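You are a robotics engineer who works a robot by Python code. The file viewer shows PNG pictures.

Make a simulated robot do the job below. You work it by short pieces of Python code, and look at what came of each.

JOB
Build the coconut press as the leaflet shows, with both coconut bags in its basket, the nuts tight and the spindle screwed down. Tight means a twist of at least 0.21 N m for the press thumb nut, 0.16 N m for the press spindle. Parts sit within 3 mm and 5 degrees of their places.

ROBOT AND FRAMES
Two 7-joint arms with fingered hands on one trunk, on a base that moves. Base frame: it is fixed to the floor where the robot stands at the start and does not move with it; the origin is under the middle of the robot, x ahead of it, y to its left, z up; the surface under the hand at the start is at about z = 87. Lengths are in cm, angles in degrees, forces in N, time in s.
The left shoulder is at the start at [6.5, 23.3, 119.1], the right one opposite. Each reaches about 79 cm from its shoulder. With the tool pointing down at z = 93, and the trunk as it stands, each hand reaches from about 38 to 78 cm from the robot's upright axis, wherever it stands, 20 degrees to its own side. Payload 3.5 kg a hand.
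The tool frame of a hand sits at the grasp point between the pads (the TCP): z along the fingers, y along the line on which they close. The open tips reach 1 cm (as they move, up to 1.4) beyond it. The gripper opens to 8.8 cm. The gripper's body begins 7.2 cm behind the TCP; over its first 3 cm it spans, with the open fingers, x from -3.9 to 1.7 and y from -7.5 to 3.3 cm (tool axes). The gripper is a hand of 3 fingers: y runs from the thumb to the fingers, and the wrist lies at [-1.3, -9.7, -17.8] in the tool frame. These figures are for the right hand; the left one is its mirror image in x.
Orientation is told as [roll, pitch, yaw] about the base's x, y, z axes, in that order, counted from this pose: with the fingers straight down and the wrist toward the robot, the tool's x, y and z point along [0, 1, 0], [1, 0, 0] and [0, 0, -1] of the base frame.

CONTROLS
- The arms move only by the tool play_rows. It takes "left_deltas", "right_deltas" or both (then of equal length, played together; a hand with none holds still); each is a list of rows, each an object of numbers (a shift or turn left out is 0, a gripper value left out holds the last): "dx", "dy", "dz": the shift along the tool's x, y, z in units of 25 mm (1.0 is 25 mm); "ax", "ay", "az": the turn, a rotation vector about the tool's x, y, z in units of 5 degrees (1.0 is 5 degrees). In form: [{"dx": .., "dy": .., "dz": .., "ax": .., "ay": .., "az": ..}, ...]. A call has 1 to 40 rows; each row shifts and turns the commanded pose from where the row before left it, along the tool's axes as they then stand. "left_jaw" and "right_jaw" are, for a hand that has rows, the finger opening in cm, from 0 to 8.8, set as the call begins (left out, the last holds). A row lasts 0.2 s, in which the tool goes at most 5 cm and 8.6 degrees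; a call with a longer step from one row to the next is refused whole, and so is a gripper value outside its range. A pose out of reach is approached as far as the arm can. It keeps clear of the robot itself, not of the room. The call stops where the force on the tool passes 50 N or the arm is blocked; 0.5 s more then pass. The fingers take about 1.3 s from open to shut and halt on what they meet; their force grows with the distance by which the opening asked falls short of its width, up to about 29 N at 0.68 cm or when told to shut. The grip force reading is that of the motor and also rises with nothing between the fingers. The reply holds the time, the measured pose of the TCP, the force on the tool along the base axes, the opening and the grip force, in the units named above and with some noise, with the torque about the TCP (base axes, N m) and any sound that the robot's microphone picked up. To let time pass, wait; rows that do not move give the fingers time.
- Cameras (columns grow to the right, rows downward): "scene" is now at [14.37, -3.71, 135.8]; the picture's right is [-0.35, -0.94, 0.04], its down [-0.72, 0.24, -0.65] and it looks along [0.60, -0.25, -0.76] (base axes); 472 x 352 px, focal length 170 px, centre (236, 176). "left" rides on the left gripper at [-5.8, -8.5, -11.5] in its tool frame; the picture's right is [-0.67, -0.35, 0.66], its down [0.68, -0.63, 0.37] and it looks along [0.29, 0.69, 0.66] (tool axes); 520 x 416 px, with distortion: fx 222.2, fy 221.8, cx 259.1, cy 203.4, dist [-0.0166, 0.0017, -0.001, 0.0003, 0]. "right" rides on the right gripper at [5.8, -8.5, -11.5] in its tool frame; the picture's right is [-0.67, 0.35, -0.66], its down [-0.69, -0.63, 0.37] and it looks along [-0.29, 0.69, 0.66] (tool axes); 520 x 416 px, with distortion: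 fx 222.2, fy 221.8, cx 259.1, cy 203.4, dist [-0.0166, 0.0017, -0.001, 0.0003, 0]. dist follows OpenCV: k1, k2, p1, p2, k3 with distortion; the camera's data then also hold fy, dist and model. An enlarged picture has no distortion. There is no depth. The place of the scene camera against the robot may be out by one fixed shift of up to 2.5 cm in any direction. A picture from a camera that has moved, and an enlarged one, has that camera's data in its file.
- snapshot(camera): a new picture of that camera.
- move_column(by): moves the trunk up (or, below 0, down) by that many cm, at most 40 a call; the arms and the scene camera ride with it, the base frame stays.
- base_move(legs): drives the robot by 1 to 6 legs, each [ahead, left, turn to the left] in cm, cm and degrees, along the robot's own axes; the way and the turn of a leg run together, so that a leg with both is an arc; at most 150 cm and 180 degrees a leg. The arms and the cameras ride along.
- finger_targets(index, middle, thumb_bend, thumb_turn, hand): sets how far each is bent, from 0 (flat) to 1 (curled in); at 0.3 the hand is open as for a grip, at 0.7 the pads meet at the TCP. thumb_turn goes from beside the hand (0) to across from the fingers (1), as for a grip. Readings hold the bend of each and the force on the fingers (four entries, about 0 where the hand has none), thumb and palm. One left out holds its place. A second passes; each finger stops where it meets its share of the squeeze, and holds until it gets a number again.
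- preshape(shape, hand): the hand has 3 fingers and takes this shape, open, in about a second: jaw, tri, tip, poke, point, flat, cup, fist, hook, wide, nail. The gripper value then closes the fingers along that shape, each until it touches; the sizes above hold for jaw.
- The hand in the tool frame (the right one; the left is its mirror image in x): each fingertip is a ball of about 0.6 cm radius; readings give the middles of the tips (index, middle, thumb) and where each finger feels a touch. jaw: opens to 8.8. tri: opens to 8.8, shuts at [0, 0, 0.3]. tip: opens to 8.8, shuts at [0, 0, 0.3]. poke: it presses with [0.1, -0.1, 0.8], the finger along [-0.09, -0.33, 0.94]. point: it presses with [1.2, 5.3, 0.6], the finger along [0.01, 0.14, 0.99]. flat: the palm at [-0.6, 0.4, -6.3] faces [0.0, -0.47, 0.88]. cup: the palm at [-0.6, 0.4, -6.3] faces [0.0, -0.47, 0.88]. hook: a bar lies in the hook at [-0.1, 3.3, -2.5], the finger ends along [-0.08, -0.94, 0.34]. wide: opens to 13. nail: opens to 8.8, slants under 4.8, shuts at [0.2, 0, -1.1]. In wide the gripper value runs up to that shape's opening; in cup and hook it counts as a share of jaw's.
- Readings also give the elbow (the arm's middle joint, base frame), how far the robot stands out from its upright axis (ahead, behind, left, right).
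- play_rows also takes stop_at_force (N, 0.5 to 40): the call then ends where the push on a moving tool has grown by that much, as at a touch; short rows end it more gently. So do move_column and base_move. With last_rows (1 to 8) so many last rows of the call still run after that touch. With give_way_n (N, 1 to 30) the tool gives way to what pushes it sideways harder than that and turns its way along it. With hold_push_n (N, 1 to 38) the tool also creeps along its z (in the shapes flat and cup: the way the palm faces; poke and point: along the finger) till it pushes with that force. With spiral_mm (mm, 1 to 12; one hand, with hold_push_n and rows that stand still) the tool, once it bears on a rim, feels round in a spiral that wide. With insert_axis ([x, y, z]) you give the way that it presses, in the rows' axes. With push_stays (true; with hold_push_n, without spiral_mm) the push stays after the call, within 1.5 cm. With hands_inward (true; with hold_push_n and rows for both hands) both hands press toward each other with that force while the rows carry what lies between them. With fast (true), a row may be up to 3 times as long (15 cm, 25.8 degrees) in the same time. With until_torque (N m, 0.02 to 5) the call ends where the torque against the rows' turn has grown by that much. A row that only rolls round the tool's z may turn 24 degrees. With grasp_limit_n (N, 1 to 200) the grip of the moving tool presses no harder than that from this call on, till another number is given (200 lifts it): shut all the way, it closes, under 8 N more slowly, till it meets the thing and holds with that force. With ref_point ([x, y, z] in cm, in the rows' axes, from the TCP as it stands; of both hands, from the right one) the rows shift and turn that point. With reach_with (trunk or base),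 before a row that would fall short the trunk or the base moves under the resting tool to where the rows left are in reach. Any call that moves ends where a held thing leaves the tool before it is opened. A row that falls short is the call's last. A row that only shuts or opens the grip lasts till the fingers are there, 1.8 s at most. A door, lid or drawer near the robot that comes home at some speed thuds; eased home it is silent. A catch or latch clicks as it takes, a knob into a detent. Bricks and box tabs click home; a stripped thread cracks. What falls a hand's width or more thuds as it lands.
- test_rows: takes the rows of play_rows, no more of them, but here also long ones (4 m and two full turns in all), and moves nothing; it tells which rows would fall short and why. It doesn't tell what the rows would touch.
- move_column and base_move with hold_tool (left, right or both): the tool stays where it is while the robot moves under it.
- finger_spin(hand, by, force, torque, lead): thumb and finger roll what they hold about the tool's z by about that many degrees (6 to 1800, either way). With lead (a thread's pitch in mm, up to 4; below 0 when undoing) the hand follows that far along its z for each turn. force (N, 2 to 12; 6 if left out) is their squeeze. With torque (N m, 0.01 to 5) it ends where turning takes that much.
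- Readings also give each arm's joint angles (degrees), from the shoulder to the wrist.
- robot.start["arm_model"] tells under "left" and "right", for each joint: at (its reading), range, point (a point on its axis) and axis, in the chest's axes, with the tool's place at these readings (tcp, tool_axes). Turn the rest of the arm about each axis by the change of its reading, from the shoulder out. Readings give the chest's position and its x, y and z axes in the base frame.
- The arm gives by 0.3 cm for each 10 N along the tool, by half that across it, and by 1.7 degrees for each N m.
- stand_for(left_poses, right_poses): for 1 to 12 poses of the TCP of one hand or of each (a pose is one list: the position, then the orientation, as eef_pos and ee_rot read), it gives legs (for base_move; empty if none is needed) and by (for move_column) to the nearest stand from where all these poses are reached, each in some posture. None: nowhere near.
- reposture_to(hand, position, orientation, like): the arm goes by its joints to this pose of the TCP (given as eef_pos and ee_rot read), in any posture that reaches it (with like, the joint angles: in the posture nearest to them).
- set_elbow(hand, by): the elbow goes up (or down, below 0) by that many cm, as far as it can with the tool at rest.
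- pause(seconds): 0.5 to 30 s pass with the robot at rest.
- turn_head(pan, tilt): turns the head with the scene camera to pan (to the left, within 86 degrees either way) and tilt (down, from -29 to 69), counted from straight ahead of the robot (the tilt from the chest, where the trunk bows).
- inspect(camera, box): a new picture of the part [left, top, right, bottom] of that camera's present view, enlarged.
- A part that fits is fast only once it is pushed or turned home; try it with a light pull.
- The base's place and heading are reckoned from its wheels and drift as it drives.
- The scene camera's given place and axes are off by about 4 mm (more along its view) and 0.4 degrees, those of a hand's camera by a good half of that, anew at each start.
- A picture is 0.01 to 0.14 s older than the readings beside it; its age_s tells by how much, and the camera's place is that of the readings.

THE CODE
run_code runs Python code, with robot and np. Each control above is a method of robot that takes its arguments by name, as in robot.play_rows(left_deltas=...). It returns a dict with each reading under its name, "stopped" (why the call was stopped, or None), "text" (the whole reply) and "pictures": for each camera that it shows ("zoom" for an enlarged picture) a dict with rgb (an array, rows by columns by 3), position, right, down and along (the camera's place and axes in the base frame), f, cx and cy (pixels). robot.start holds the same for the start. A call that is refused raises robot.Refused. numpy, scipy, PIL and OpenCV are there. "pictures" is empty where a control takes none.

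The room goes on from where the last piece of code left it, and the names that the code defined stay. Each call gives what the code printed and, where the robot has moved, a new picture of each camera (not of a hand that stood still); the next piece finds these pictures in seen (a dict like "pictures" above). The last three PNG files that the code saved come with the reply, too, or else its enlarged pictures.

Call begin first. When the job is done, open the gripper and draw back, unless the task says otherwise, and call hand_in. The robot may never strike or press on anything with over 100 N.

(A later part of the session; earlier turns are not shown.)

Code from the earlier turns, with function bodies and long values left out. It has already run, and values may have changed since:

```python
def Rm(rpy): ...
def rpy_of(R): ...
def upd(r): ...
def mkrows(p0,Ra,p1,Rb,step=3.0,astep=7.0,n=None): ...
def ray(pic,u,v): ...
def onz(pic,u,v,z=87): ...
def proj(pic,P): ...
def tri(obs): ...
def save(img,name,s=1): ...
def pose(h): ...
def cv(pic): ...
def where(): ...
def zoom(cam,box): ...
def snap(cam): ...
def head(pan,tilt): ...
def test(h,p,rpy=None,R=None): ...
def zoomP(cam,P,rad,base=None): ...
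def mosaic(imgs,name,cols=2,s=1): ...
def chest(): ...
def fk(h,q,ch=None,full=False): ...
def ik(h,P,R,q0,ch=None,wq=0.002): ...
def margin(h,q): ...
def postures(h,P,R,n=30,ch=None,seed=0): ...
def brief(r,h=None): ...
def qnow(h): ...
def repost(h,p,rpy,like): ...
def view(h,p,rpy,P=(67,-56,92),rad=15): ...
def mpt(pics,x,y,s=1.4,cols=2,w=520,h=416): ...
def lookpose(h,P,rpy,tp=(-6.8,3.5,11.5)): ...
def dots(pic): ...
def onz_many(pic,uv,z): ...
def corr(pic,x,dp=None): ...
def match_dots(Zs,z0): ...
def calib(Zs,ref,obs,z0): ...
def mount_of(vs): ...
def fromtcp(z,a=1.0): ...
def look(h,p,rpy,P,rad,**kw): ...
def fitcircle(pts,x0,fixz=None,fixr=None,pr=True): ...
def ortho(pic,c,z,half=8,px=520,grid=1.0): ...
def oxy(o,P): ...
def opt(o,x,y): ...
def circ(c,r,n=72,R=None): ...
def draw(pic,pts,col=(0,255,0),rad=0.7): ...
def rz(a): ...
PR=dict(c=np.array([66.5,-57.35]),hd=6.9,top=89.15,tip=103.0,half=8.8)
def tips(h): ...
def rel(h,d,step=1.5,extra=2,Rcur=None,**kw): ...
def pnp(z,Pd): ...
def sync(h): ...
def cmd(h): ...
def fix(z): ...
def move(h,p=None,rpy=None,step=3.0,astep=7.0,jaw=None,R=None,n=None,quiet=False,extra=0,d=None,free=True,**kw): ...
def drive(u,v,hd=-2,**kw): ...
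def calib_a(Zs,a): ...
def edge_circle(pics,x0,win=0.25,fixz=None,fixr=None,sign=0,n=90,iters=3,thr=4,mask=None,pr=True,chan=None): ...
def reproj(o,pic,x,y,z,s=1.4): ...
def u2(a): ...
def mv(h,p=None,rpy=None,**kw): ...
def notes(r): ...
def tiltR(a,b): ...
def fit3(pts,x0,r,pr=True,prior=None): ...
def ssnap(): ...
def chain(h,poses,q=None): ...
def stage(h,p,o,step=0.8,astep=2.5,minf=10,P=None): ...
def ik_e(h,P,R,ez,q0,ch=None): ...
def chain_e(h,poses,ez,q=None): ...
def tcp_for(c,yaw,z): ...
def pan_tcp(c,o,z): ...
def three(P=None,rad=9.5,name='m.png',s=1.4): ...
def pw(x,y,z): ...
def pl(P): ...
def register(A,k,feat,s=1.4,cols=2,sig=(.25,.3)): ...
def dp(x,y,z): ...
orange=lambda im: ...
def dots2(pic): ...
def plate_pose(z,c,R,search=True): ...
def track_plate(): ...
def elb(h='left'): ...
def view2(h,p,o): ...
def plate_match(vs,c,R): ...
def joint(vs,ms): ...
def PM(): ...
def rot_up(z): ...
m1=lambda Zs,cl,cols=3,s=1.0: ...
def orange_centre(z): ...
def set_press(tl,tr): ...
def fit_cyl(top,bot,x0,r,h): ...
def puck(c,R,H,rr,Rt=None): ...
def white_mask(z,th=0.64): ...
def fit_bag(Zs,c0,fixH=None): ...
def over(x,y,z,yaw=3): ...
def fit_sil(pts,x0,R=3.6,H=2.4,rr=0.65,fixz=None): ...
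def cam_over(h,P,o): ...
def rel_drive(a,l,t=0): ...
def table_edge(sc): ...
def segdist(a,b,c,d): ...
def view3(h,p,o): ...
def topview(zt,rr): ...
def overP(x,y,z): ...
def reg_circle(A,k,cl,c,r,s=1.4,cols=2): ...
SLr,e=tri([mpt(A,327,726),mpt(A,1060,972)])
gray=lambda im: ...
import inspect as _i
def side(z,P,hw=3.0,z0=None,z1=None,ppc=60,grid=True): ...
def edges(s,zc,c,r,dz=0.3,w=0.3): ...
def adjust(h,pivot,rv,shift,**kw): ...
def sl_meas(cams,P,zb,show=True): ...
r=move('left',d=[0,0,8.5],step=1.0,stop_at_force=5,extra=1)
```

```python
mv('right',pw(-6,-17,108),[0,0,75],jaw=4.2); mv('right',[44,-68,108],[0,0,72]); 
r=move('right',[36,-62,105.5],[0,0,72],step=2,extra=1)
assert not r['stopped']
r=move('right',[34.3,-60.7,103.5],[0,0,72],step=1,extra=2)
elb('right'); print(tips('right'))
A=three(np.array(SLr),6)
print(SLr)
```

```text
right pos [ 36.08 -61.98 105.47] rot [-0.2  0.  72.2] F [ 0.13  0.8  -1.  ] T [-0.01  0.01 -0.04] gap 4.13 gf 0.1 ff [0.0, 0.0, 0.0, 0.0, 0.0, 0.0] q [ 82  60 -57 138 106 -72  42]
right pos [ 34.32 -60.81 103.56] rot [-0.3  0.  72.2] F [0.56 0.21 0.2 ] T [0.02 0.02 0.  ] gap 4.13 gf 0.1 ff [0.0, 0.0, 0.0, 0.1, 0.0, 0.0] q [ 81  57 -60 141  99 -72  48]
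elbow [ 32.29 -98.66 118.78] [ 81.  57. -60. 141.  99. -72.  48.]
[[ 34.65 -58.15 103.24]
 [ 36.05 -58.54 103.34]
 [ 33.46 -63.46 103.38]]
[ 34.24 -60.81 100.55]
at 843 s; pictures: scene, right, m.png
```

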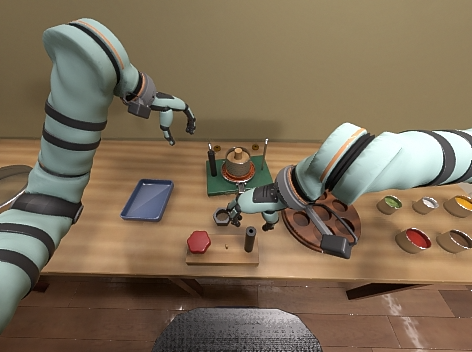

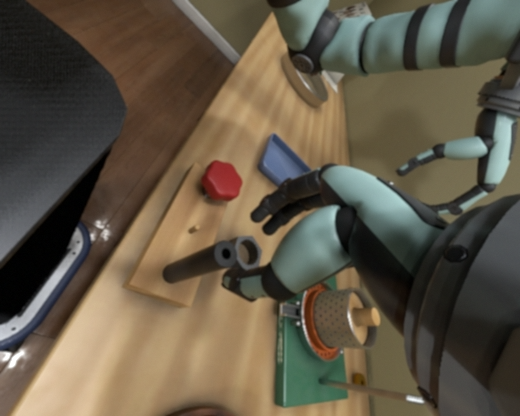

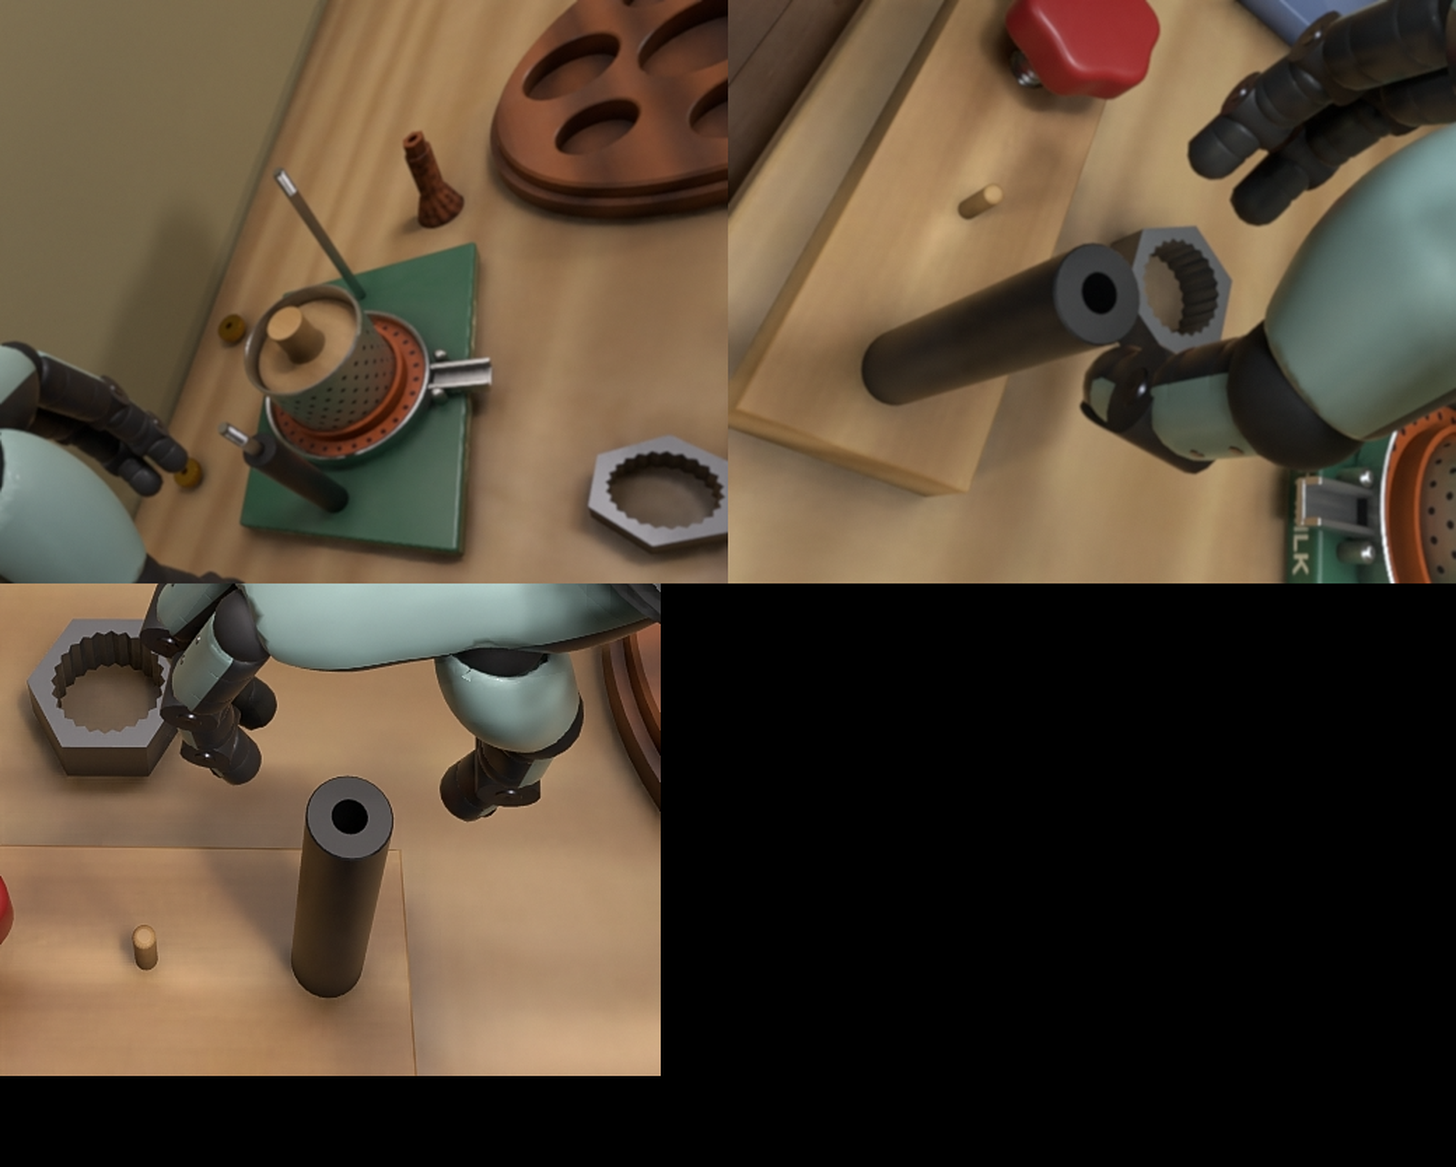

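```python
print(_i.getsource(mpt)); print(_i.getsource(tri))
a=mpt(A,1098,293); b=mpt(A,349,816)
print(tri(a,b) if True else None, onz(*a,z=100.5), onz(*b,z=100.5))
```

```text
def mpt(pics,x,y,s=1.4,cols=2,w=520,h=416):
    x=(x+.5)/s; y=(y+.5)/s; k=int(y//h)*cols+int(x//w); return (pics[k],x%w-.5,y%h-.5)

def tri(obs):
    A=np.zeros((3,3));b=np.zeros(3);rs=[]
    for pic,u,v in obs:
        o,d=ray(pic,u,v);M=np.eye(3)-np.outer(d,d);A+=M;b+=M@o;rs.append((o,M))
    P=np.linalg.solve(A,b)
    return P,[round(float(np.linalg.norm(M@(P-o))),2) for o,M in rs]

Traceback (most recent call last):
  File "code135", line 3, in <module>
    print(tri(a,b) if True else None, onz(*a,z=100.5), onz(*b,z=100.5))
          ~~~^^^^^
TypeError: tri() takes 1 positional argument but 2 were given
at 843 s; pictures: none, as the robot has not moved
```

```python
print(tri([a,b]), onz(*a,z=100.5), onz(*b,z=100.5))
P,R=pose('right'); print(R.T@(onz(*a,z=100.5)-P))
```

```text
(array([ 33.86, -60.97, 100.98]), [0.07, 0.07]) [ 34.22 -60.77 100.5 ] [ 33.99 -61.01 100.5 ]
[0.13 0.01 3.06]
at 843 s; pictures: none, as the robot has not moved
```

```python
S2=np.array([34.17,-60.8,99.6]); R=Rm([0,0,72]); Pg=S2-R@np.array([-0.18,-0.2,0])
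r=move('right',[Pg[0],Pg[1],102.5],[0,0,72],step=1)
r=move('right',Pg,[0,0,72],step=0.6,stop_at_force=4,extra=2)
assert not r['stopped']
r=move('right',jaw=0,n=1,extra=5,grasp_limit_n=12,free=False)
print(tips('right'))
A=three(np.array([34.2,-60.8,98]),6)
```

```text
right pos [ 34.16 -60.55 102.53] rot [-0.1  0.1 71.7] F [-0.18 -0.39 -0.9 ] T [0.01 0.   0.03] gap 4.13 gf 0.1 ff [0.0, 0.0, 0.0, 0.0, 0.0, 0.0] q [ 80  56 -61 141  96 -73  49]
right pos [ 34.09 -60.57  99.78] rot [-0.1 -0.  71.7] F [-1.23 -0.14 -0.1 ] T [-0.01 -0.01  0.  ] gap 4.13 gf 0.2 ff [0.0, 0.0, 0.0, 0.0, 0.0, 0.0] q [ 76  55 -63 141  90 -72  49]
right pos [ 34.1  -60.57  99.79] rot [-0.1 -0.  71.7] F [-0.89  0.09  0.  ] T [-0.04 -0.01  0.01] gap 1.42 gf 7.7 ff [4.1, 4.4, 0.0, 0.0, 8.0, 0.0] q [ 76  55 -63 141  90 -72  49]
[[ 33.95 -59.47  99.49]
 [ 35.3  -59.7   99.36]
 [ 33.49 -62.    99.51]]
at 848 s; pictures: scene, right, m.png
```

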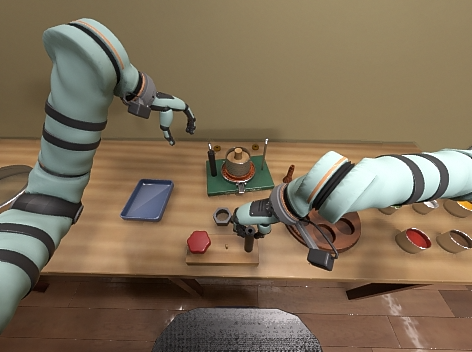

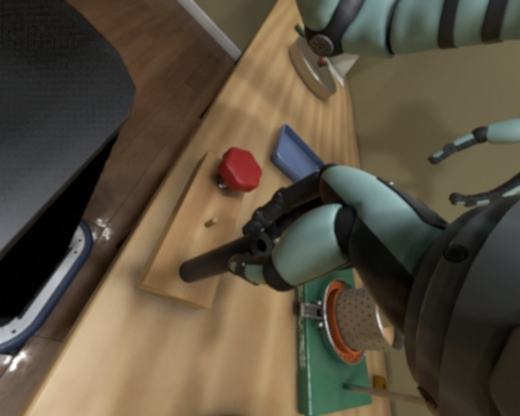

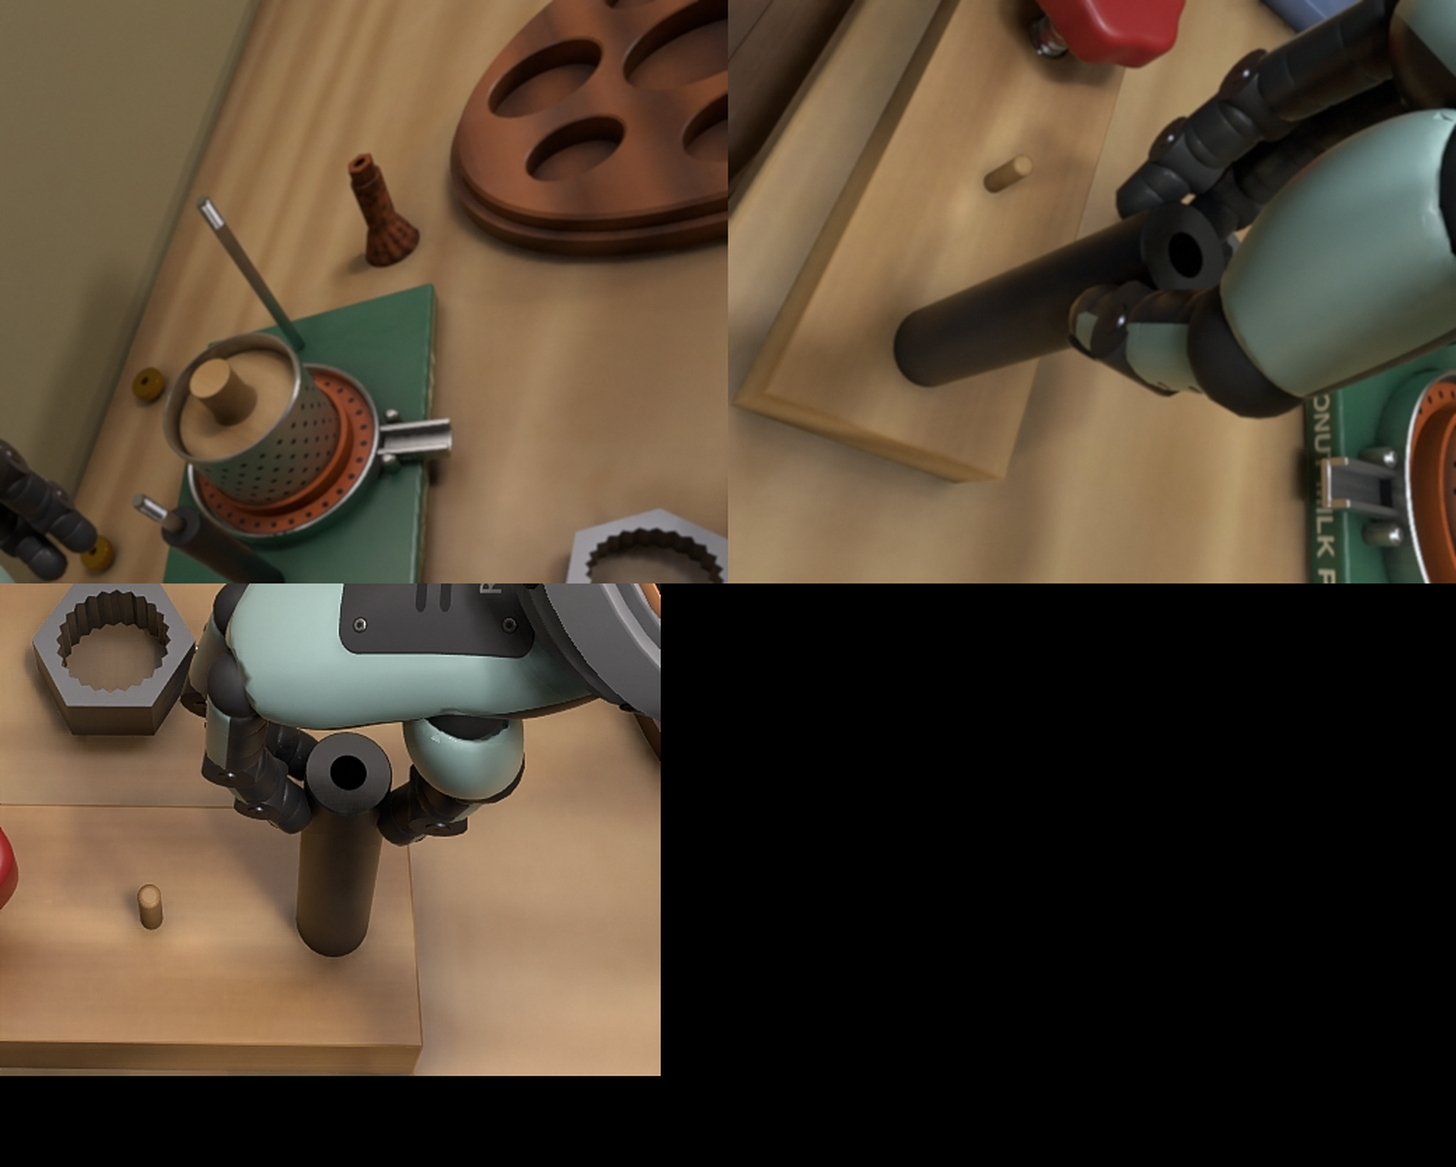

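```python
r=move('right',d=[0,0,2.4],step=0.4,stop_at_force=5,extra=1,free=False)
assert not r['stopped']
r=move('right',d=[0,0,3.0],step=0.8,stop_at_force=5,extra=1,free=False)
chain('right',[([38,-62,108],[0,0,68]),([45,-65,112],[0,0,58]),(pw(-8,-9,115),[0,0,48]),(pw(0,-8.82,114.5),[0,0,35]),(pw(0,-8.82,99),[0,0,35])])
chain('left',[(pw(-4,17,108),[0,0,-60]),(pw(3,16,107),[0,0,-70])])
A=three(np.array([34.2,-60.8,97]),9)
```

```text
right pos [ 33.97 -60.48 101.91] rot [-0.2  0.  71.7] F [ 0.94 -0.5  -0.6 ] T [-0.02  0.02 -0.01] gap 1.42 gf 8.4 ff [4.1, 4.4, 0.0, 0.0, 8.0, 0.0] q [ 80  56 -62 141  95 -72  50]
right pos [ 34.03 -60.57 105.05] rot [ 0.  -0.3 72. ] F [-0.28  0.75 -1.  ] T [-0.02  0.02  0.02] gap 1.49 gf 8.7 ff [3.4, 4.5, 0.1, 0.1, 7.8, 0.1] q [ 84  58 -59 141 102 -72  49]
[ 38 -62 108] [0, 0, 68] [ 86.  61. -56. 133. 110. -73.  43.] 0.0 11 elb [  32. -100.  122.] wr [ 36. -71. 126.]
[ 45 -65 112] [0, 0, 58] [ 89.  64. -55. 121. 116. -77.  40.] 0.0 23 elb [  31. -100.  124.] wr [ 41. -74. 130.]
[ 54.15 -69.71 115.  ] [0, 0, 48] [ 91.  62. -56. 101. 120. -82.  33.] 0.0 43 elb [ 32. -99. 124.] wr [ 49. -78. 133.]
[ 62.12 -68.96 114.5 ] [0, 0, 35] [ 95.  52. -61.  83. 112. -82.  39.] 0.0 52 elb [ 35. -95. 124.] wr [ 55. -76. 132.]
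[ 62.12 -68.96  99.  ] [0, 0, 35] [ 79.  49. -64.  89.  92. -66.  37.] 0.0 55 elb [ 35. -96. 116.] wr [ 55. -76. 117.]
[ 56.28 -43.49 108.  ] [0, 0, -60] [  57.   31.   -4.  102.  114. -136.   40.] 0.0 28 elb [ 37. -23. 104.] wr [ 53. -34. 126.]
[ 63.34 -43.99 107.  ] [0, 0, -70] [  66.   24.    0.   77.  107. -134.   15.] 0.0 30 elb [ 40. -28. 107.] wr [ 61. -34. 125.]
at 852 s; pictures: scene, right, m.png
```

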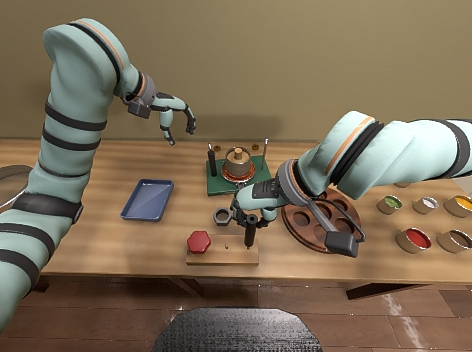

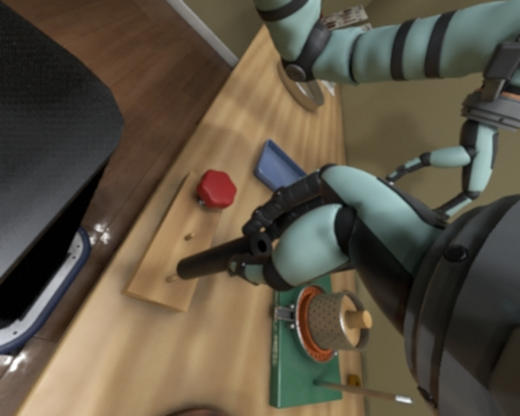

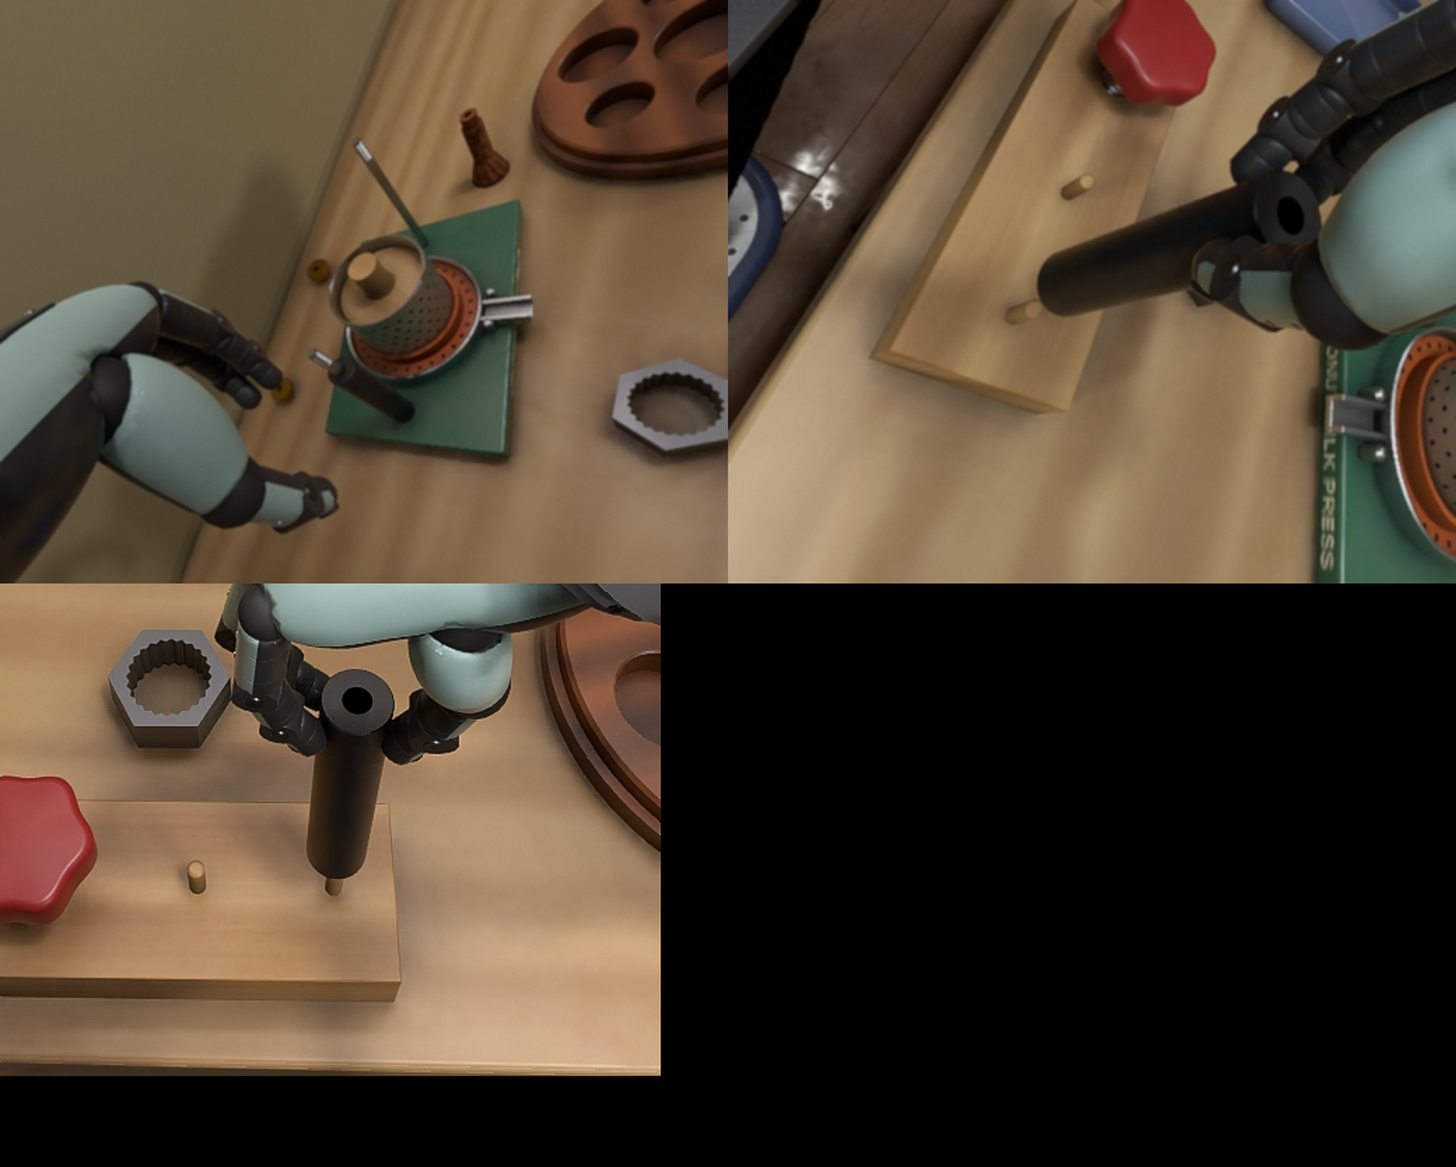

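```python
mv('left',pw(-4,18,109),[0,0,-60]); mv('left',pw(3,17,107),[0,0,-70],extra=1); elb('left')
mv('right',[38,-62,108.5],[0,0,68],step=1.5,astep=4)
mv('right',[45,-65,112.5],[0,0,58],step=1.5,astep=4)
mv('right',pw(-8,-9,115.3),[0,0,48],step=1.5,astep=4)
mv('right',pw(-2,-8.82,115.3),[0,0,40],step=1.5,astep=4)
r=move('right',pw(0,-8.82,114.7),[0,0,40],step=0.7,extra=3)
o,t=sl_meas(['left','scene'],pw(0,-8.82,103.3),104.8)
```

```text
elbow [ 39.56 -27.81 106.59] [  65.   25.    2.   77.  109. -137.   16.]
right pos [ 62.1 -68.9 114.7] rot [-0.1  0.  40. ] F [-0.82 -0.09 -0.4 ] T [-0.02 -0.03  0.01] gap 1.46 gf 8.6 ff [2.7, 5.7, 0.0, 0.0, 7.9, 0.0] q [ 96  52 -60  82 115 -82  32]
e [-0.99 -0.14  0.  ] rod [0.01 0.38] sleeve [0.08 0.06 0.04 0.02] [1.07 1.07 1.07 1.07] off 0.082 slope deg -0.7
e [-0.34 -0.94  0.  ] rod [0.28 0.39] sleeve [0.4  0.41 0.41 0.42] [1.09 1.09 1.08 1.08] off 0.118 slope deg 0.18
offset [-0.07 -0.1 ] top leans (x,y) deg [ 0.78 -0.48]
at 862 s; pictures: scene, right, left, m.png
```

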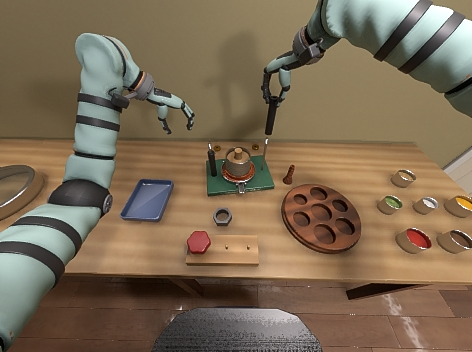

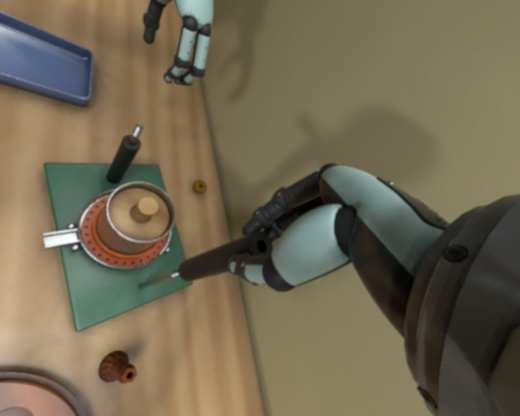

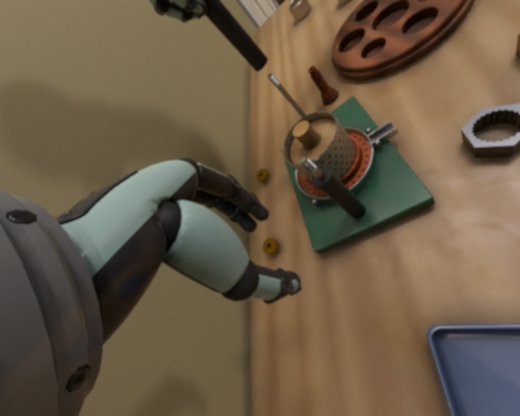

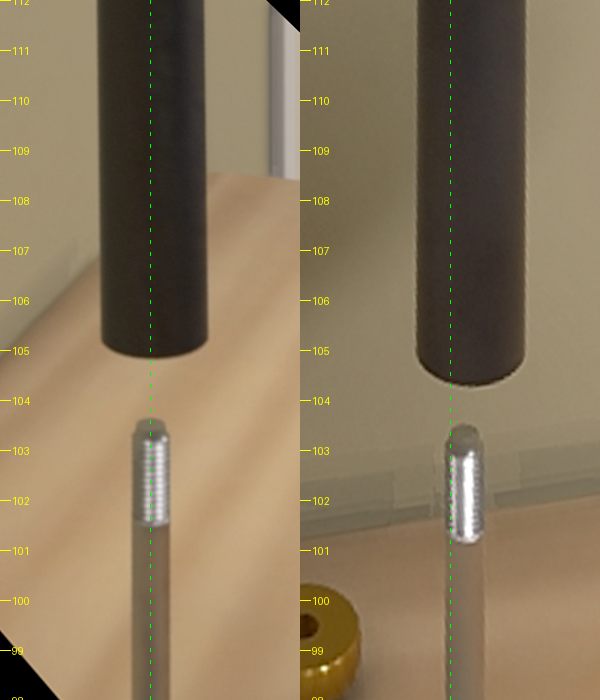

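```python
r=adjust('right',pw(0,-8.82,105),[-0.4,-0.65,0],[0.07,0.10,-1.15])
o,t=sl_meas(['left','scene'],pw(0,-8.82,103.3),103.9)
```

```text
right pos [ 62.02 -68.8  113.55] rot [-0.4 -0.3 40. ] F [ 0.85 -0.86 -0.4 ] T [-0.03 -0.    0.  ] gap 1.46 gf 7.9 ff [2.7, 5.8, 0.0, 0.0, 8.0, 0.1] q [ 94  52 -60  84 113 -81  33]
e [-0.99 -0.14  0.  ] rod [0.   0.38] sleeve [0.07 0.06 0.05 0.05] [1.07 1.07 1.07 1.08] off 0.071 slope deg -0.28
e [-0.34 -0.94  0.  ] rod [0.28 0.39] sleeve [0.29 0.3  0.31 0.32] [1.09 1.09 1.08 1.09] off 0.003 slope deg 0.31
offset [-0.08  0.02] top leans (x,y) deg [ 0.35 -0.46]
at 863 s; pictures: scene, right, m.png
```

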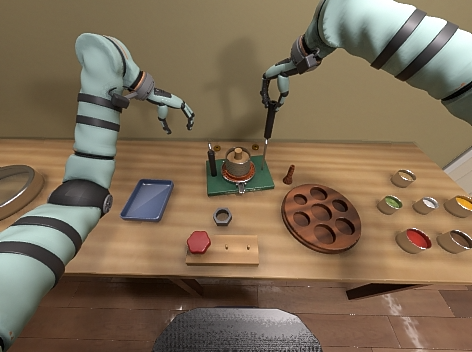

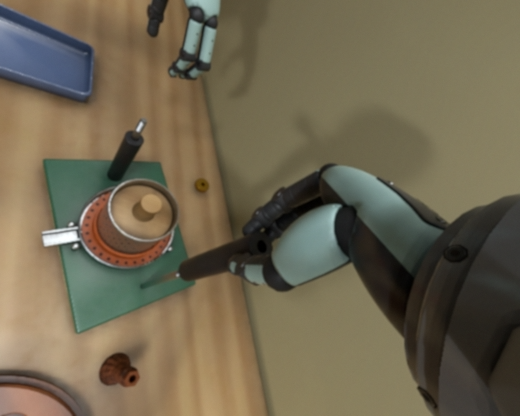

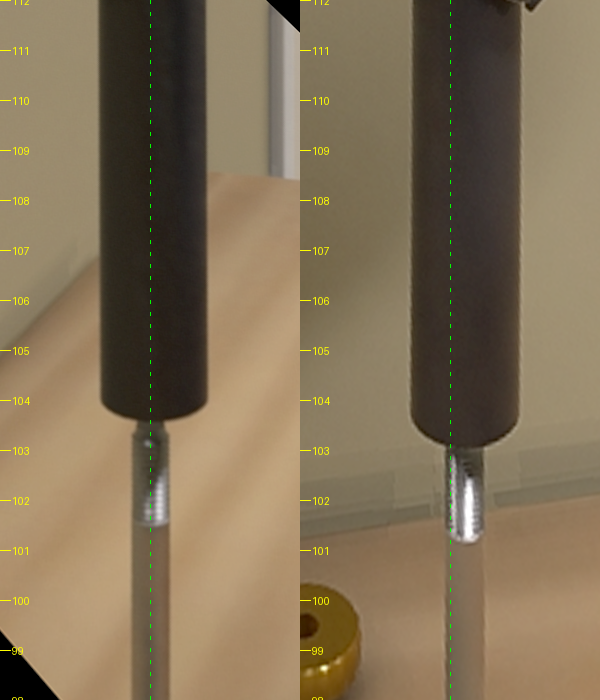

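```python
r=move('right',d=rz(PR['hd'])@np.array([0.08,-0.02,-0.2]),n=2,free=False,quiet=True)
r=move('right',d=[0,0,-1.8],step=0.25,stop_at_force=3,extra=2,free=False)
if not r['stopped']:
    r=move('right',d=[0,0,-5],step=0.5,stop_at_force=4,extra=1,free=False)
if not r['stopped']:
    r=move('right',d=[0,0,-6.4],step=0.5,stop_at_force=4,extra=1,free=False)
if not r['stopped']:
    r=move('right',d=[0,0,-1.8],step=0.2,stop_at_force=3,extra=1,free=False)
A=three(pw(0,-8.8,96),10)
```

```text
right pos [ 62.09 -68.84 111.58] rot [-0.4 -0.3 40. ] F [-0.69 -0.15 -0.8 ] T [-0.01 -0.   -0.02] gap 1.46 gf 8.7 ff [2.5, 6.3, 0.1, 0.1, 8.4, 0.1] q [ 92  52 -60  85 110 -79  33]
right pos [ 62.12 -68.71 106.46] rot [-0.4 -0.3 40. ] F [-0.43 -0.27 -0.9 ] T [-0.02  0.02  0.01] gap 1.46 gf 8.7 ff [2.6, 5.9, 0.1, 0.0, 8.0, 0.1] q [ 87  51 -61  88 104 -74  32]
right pos [ 62.19 -68.73 100.14] rot [-0.4 -0.3 40. ] F [-0.46 -0.49 -0.4 ] T [0.02 0.02 0.  ] gap 1.48 gf 8.4 ff [2.2, 4.9, 0.1, 0.0, 8.2, 0.1] q [ 80  50 -63  88  96 -67  31]
right pos [ 62.1  -68.72  98.77] rot [-0.4 -0.3 40. ] F [-0.92  0.19  0.4 ] T [-0.02 -0.01 -0.02] gap 1.43 gf 12.1 ff [4.1, 6.6, 0.0, 0.0, 11.5, 0.0] q [ 79  49 -63  88  94 -66  31]
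STOPPED stopped in row 10 (right hand): the force on the tool changed by as much as was asked; the commanded pose now
at 874 s; pictures: scene, right, m.png
```

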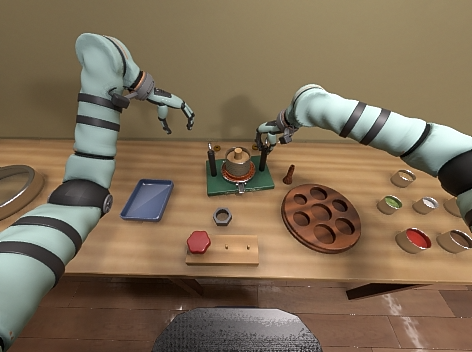

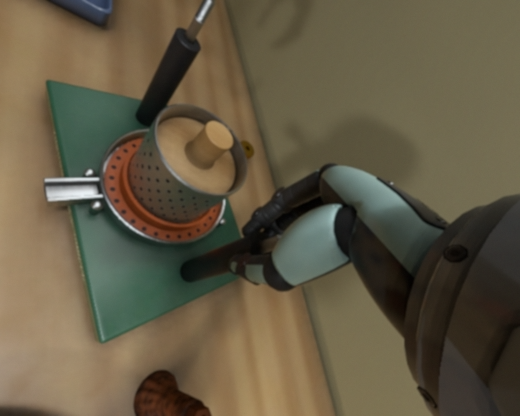

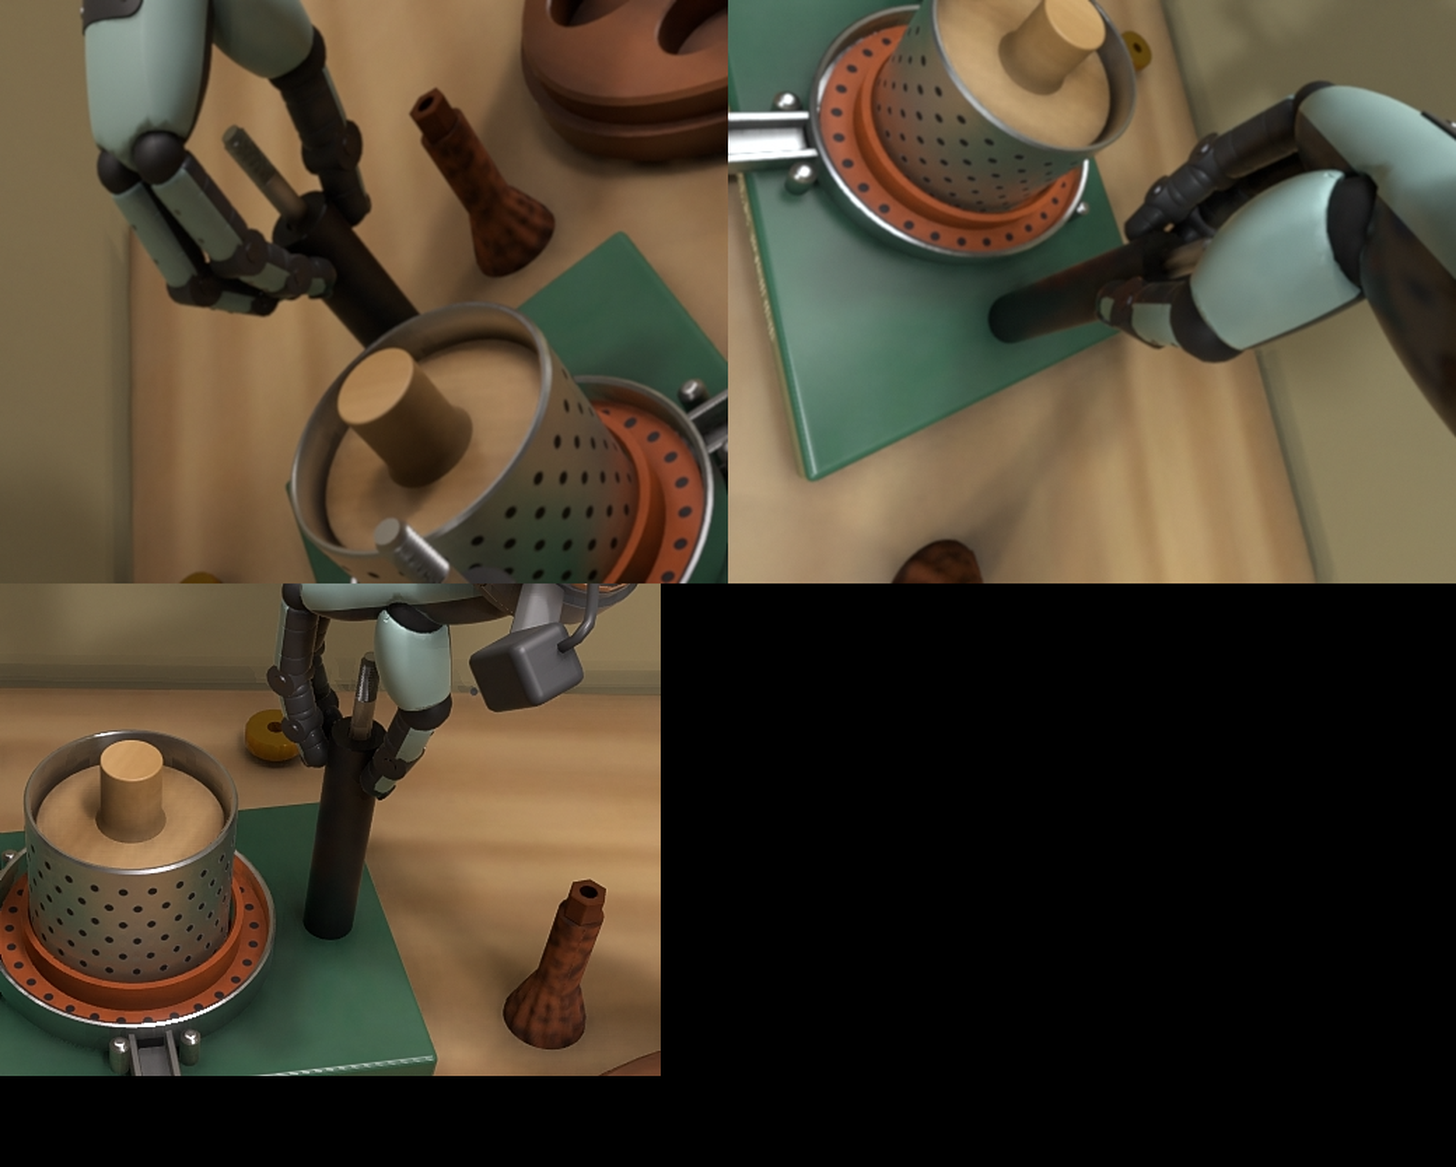

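```python
r=move('right',jaw=4.0,n=1,extra=4,free=False)
r=move('right',d=[0,0,8.5],step=1.0,stop_at_force=5,extra=1)
assert not r['stopped']
mv('right',pw(-5,-16,109),[0,0,52],extra=2)
A=three(pw(0,0,97),13)
```

```text
right pos [ 62.06 -68.58  98.86] rot [-0.4 -0.3 40. ] F [ 0.26 -0.12  0.5 ] T [-0.02  0.02 -0.01] gap 4.0 gf 0.1 ff [0.1, 0.1, 0.0, 0.0, 0.0, 0.0] q [ 79  49 -63  88  94 -66  30]
right pos [ 62.13 -68.55 107.18] rot [-0.4 -0.3 40. ] F [ 0.07 -0.19 -0.3 ] T [ 0.   -0.01 -0.04] gap 4.0 gf 0.1 ff [0.0, 0.0, 0.1, 0.0, 0.1, 0.0] q [ 87  51 -61  87 105 -75  32]
at 881 s; pictures: scene, right, m.png
```

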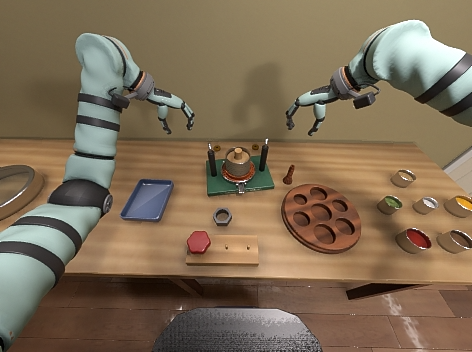

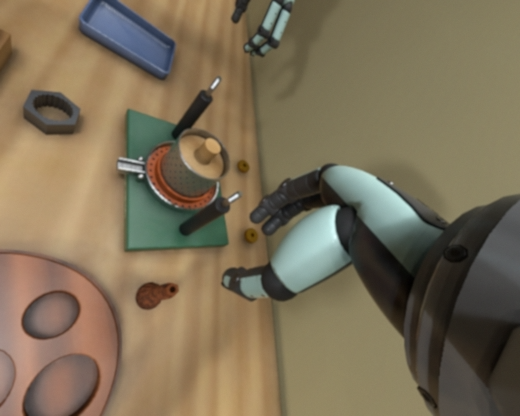

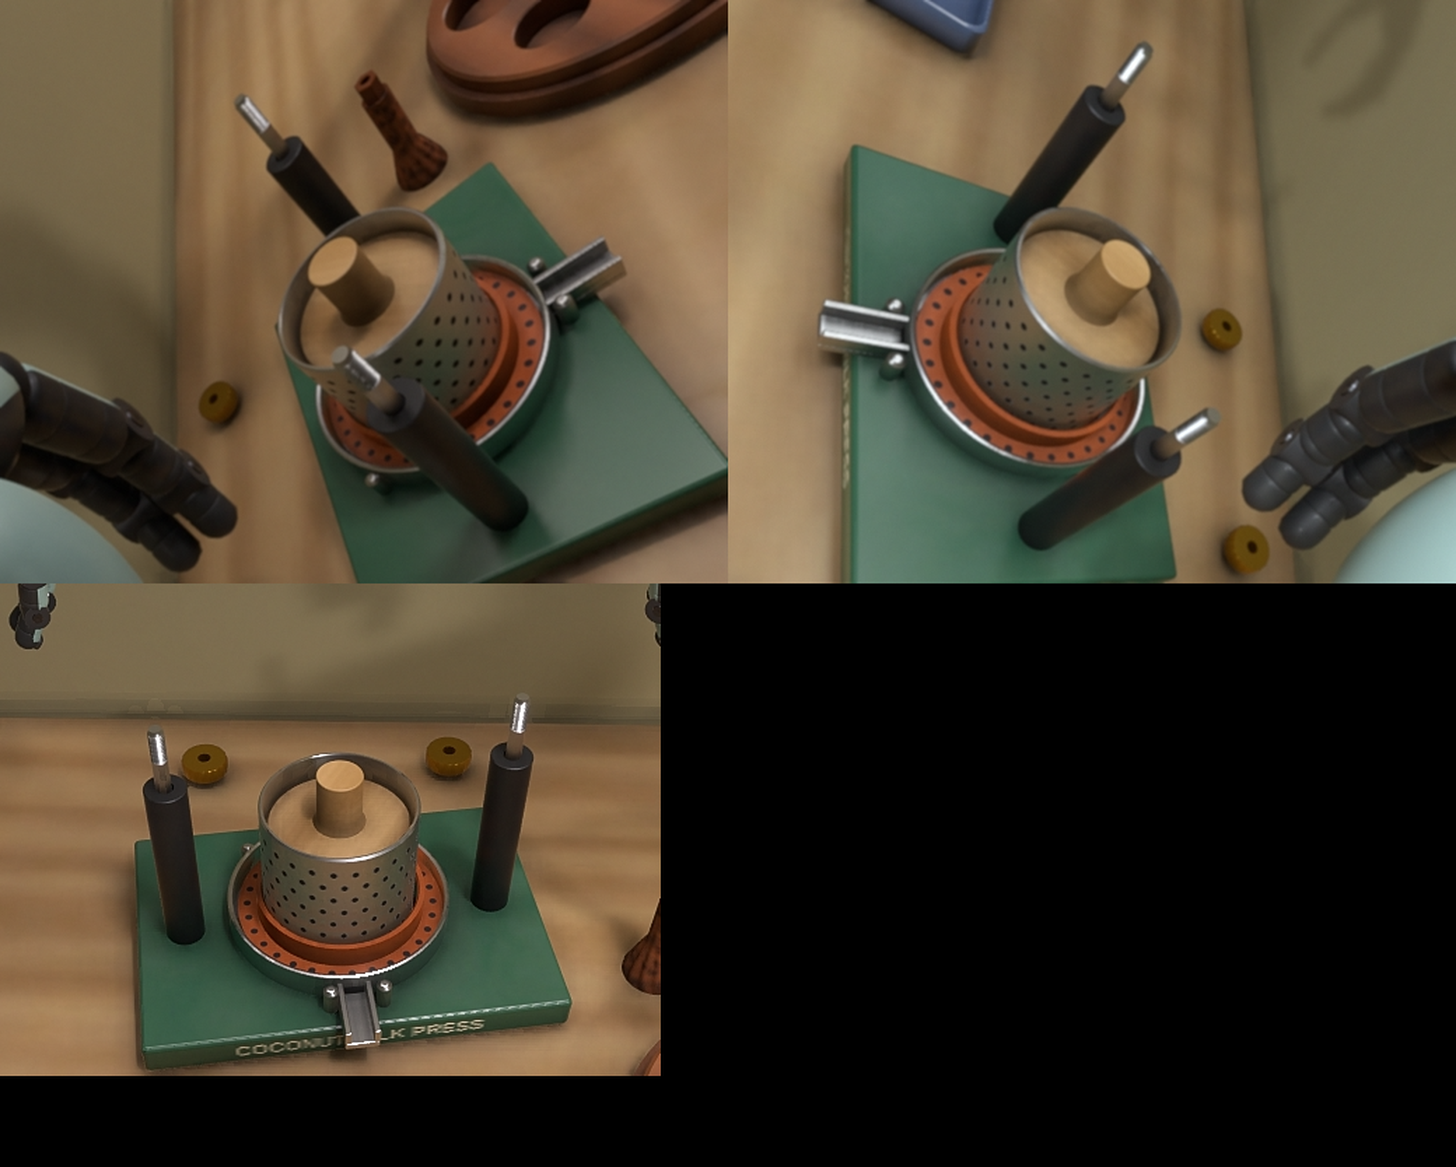

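```python
for nm,c in dict(ls=[(393,405),(1105,104),(165,791)],rs=[(285,154),(1157,451),(513,757)],stem=[(332,263),(1126,263),(340,777)],nutR=[(213,398),(1251,547),(450,750)],nutL=[(1226,326),(205,758)]).items():
    P,e=tri([mpt(A,*q) for q in c]); print(nm,pl(P),e)
mv('left',pw(-4,19,110),[0,0,-55]); mv('left',[52,-36,111],[0,0,-35]); mv('right',[52,-80,111],[0,0,35])
elb('left'); elb('right')
rel_drive(-3,0)
rel_drive(0,60)
sc=ssnap(); table_edge(sc); save(sc,'m.png',3) if False else mosaic([sc],'m.png',1,2.6)
```

```text
ls [-0.22  8.61 99.77] [0.23, 0.18, 0.28]
rs [-0.16 -8.87 99.78] [0.14, 0.17, 0.22]
stem [-0.13 -0.04 99.5 ] [0.19, 0.18, 0.25]
nutR [14.11 -9.67 88.68] [0.2, 0.18, 0.25]
nutL [15.17  6.48 88.92] [0.13, 0.13]
elbow [ 33.17 -14.04 107.26] [  51.   50.   -2.  119.  118. -133.   66.]
elbow [  23.94 -105.99  123.33] [ 80.  80. -54. 113. 114. -75.  37.]
robot [  1.04 -55.95] -3.8000000000000007 chest z 117.46 travel [-25.1, 20.3]
robot [5.07 2.9 ] -4.100000000000001 chest z 117.52 travel [-25.1, 20.3]
robot [5.07 2.9 ] -4.100000000000001 chest z 117.52 travel [-25.1, 20.3]
edge gap 28.5 edge heading -5.4 inliers 32 of 35
at 889 s; pictures: scene, right, left, m.png
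```

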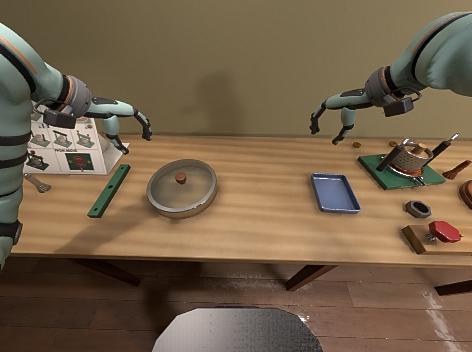

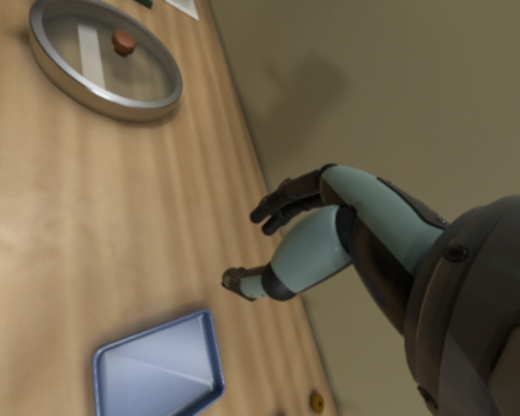

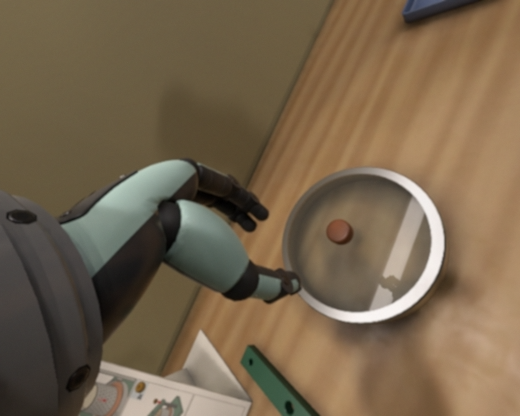

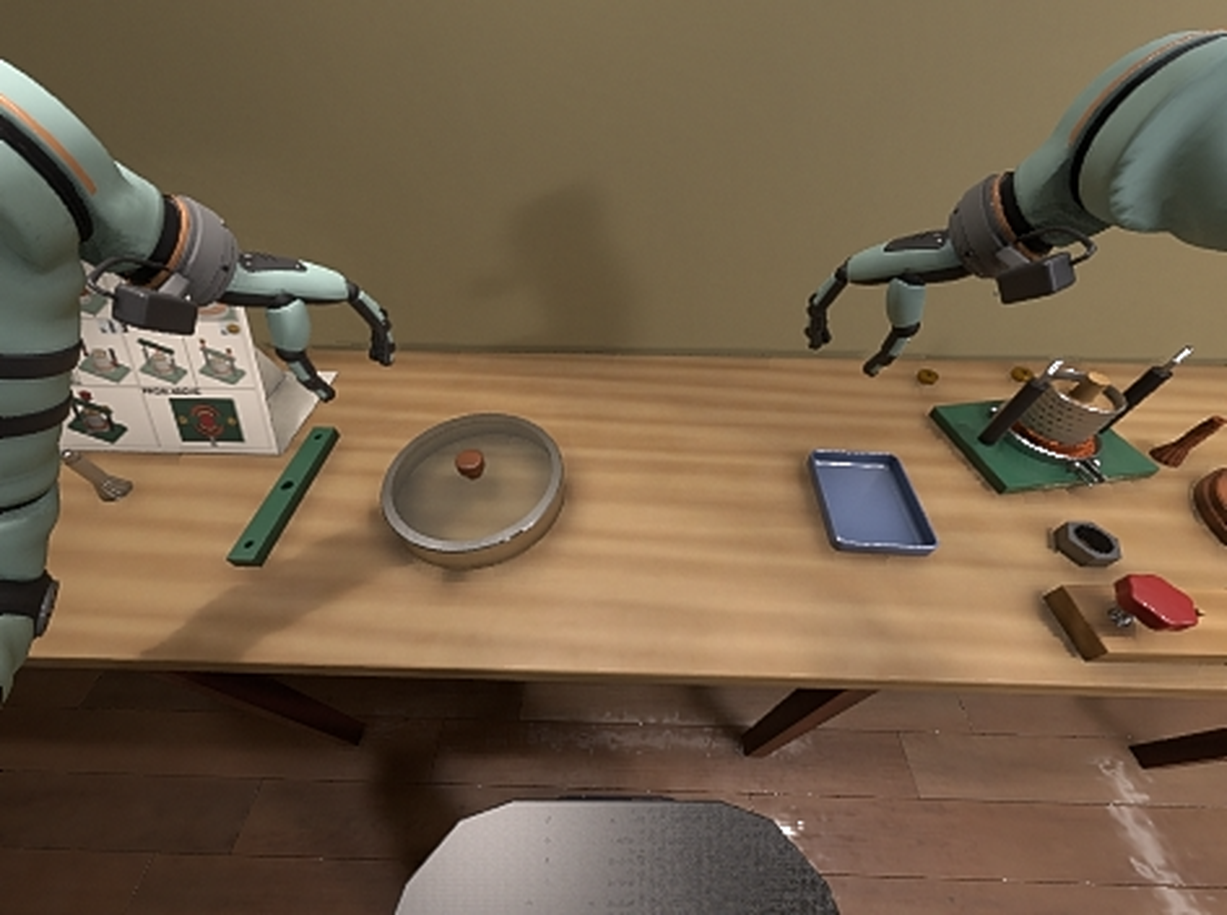

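```python
def sp(x,y,z,s=2.6): return onz(sc,(x+.5)/s-.5,(y+.5)/s-.5,z)
for nm,x,y,z in (('far hole',319,435,88.6),('mid',288,485,88.6),('near hole',247,545,88.6),('leaf corner',278,453,87.15),('leaf left',70,449,87.15),('leaf back',336,373,87.15),('cone',115,490,87.15),('lid left',381,497,90)):
    print(nm,sp(x,y,z))
head(40,32); z=snap('scene'); mosaic([z],'m.png',1,2.6)
```

```text
far hole [68.06 42.05 88.6 ]
mid [58.89 42.72 88.6 ]
near hole [49.97 43.82 88.6 ]
leaf corner [66.2  47.83 87.15]
leaf left [68.9  78.07 87.15]
leaf back [84.63 45.86 87.15]
cone [60.71 66.65 87.15]
lid left [55.03 29.18 90.  ]
at 890 s; pictures: scene, right, left, m.png
```

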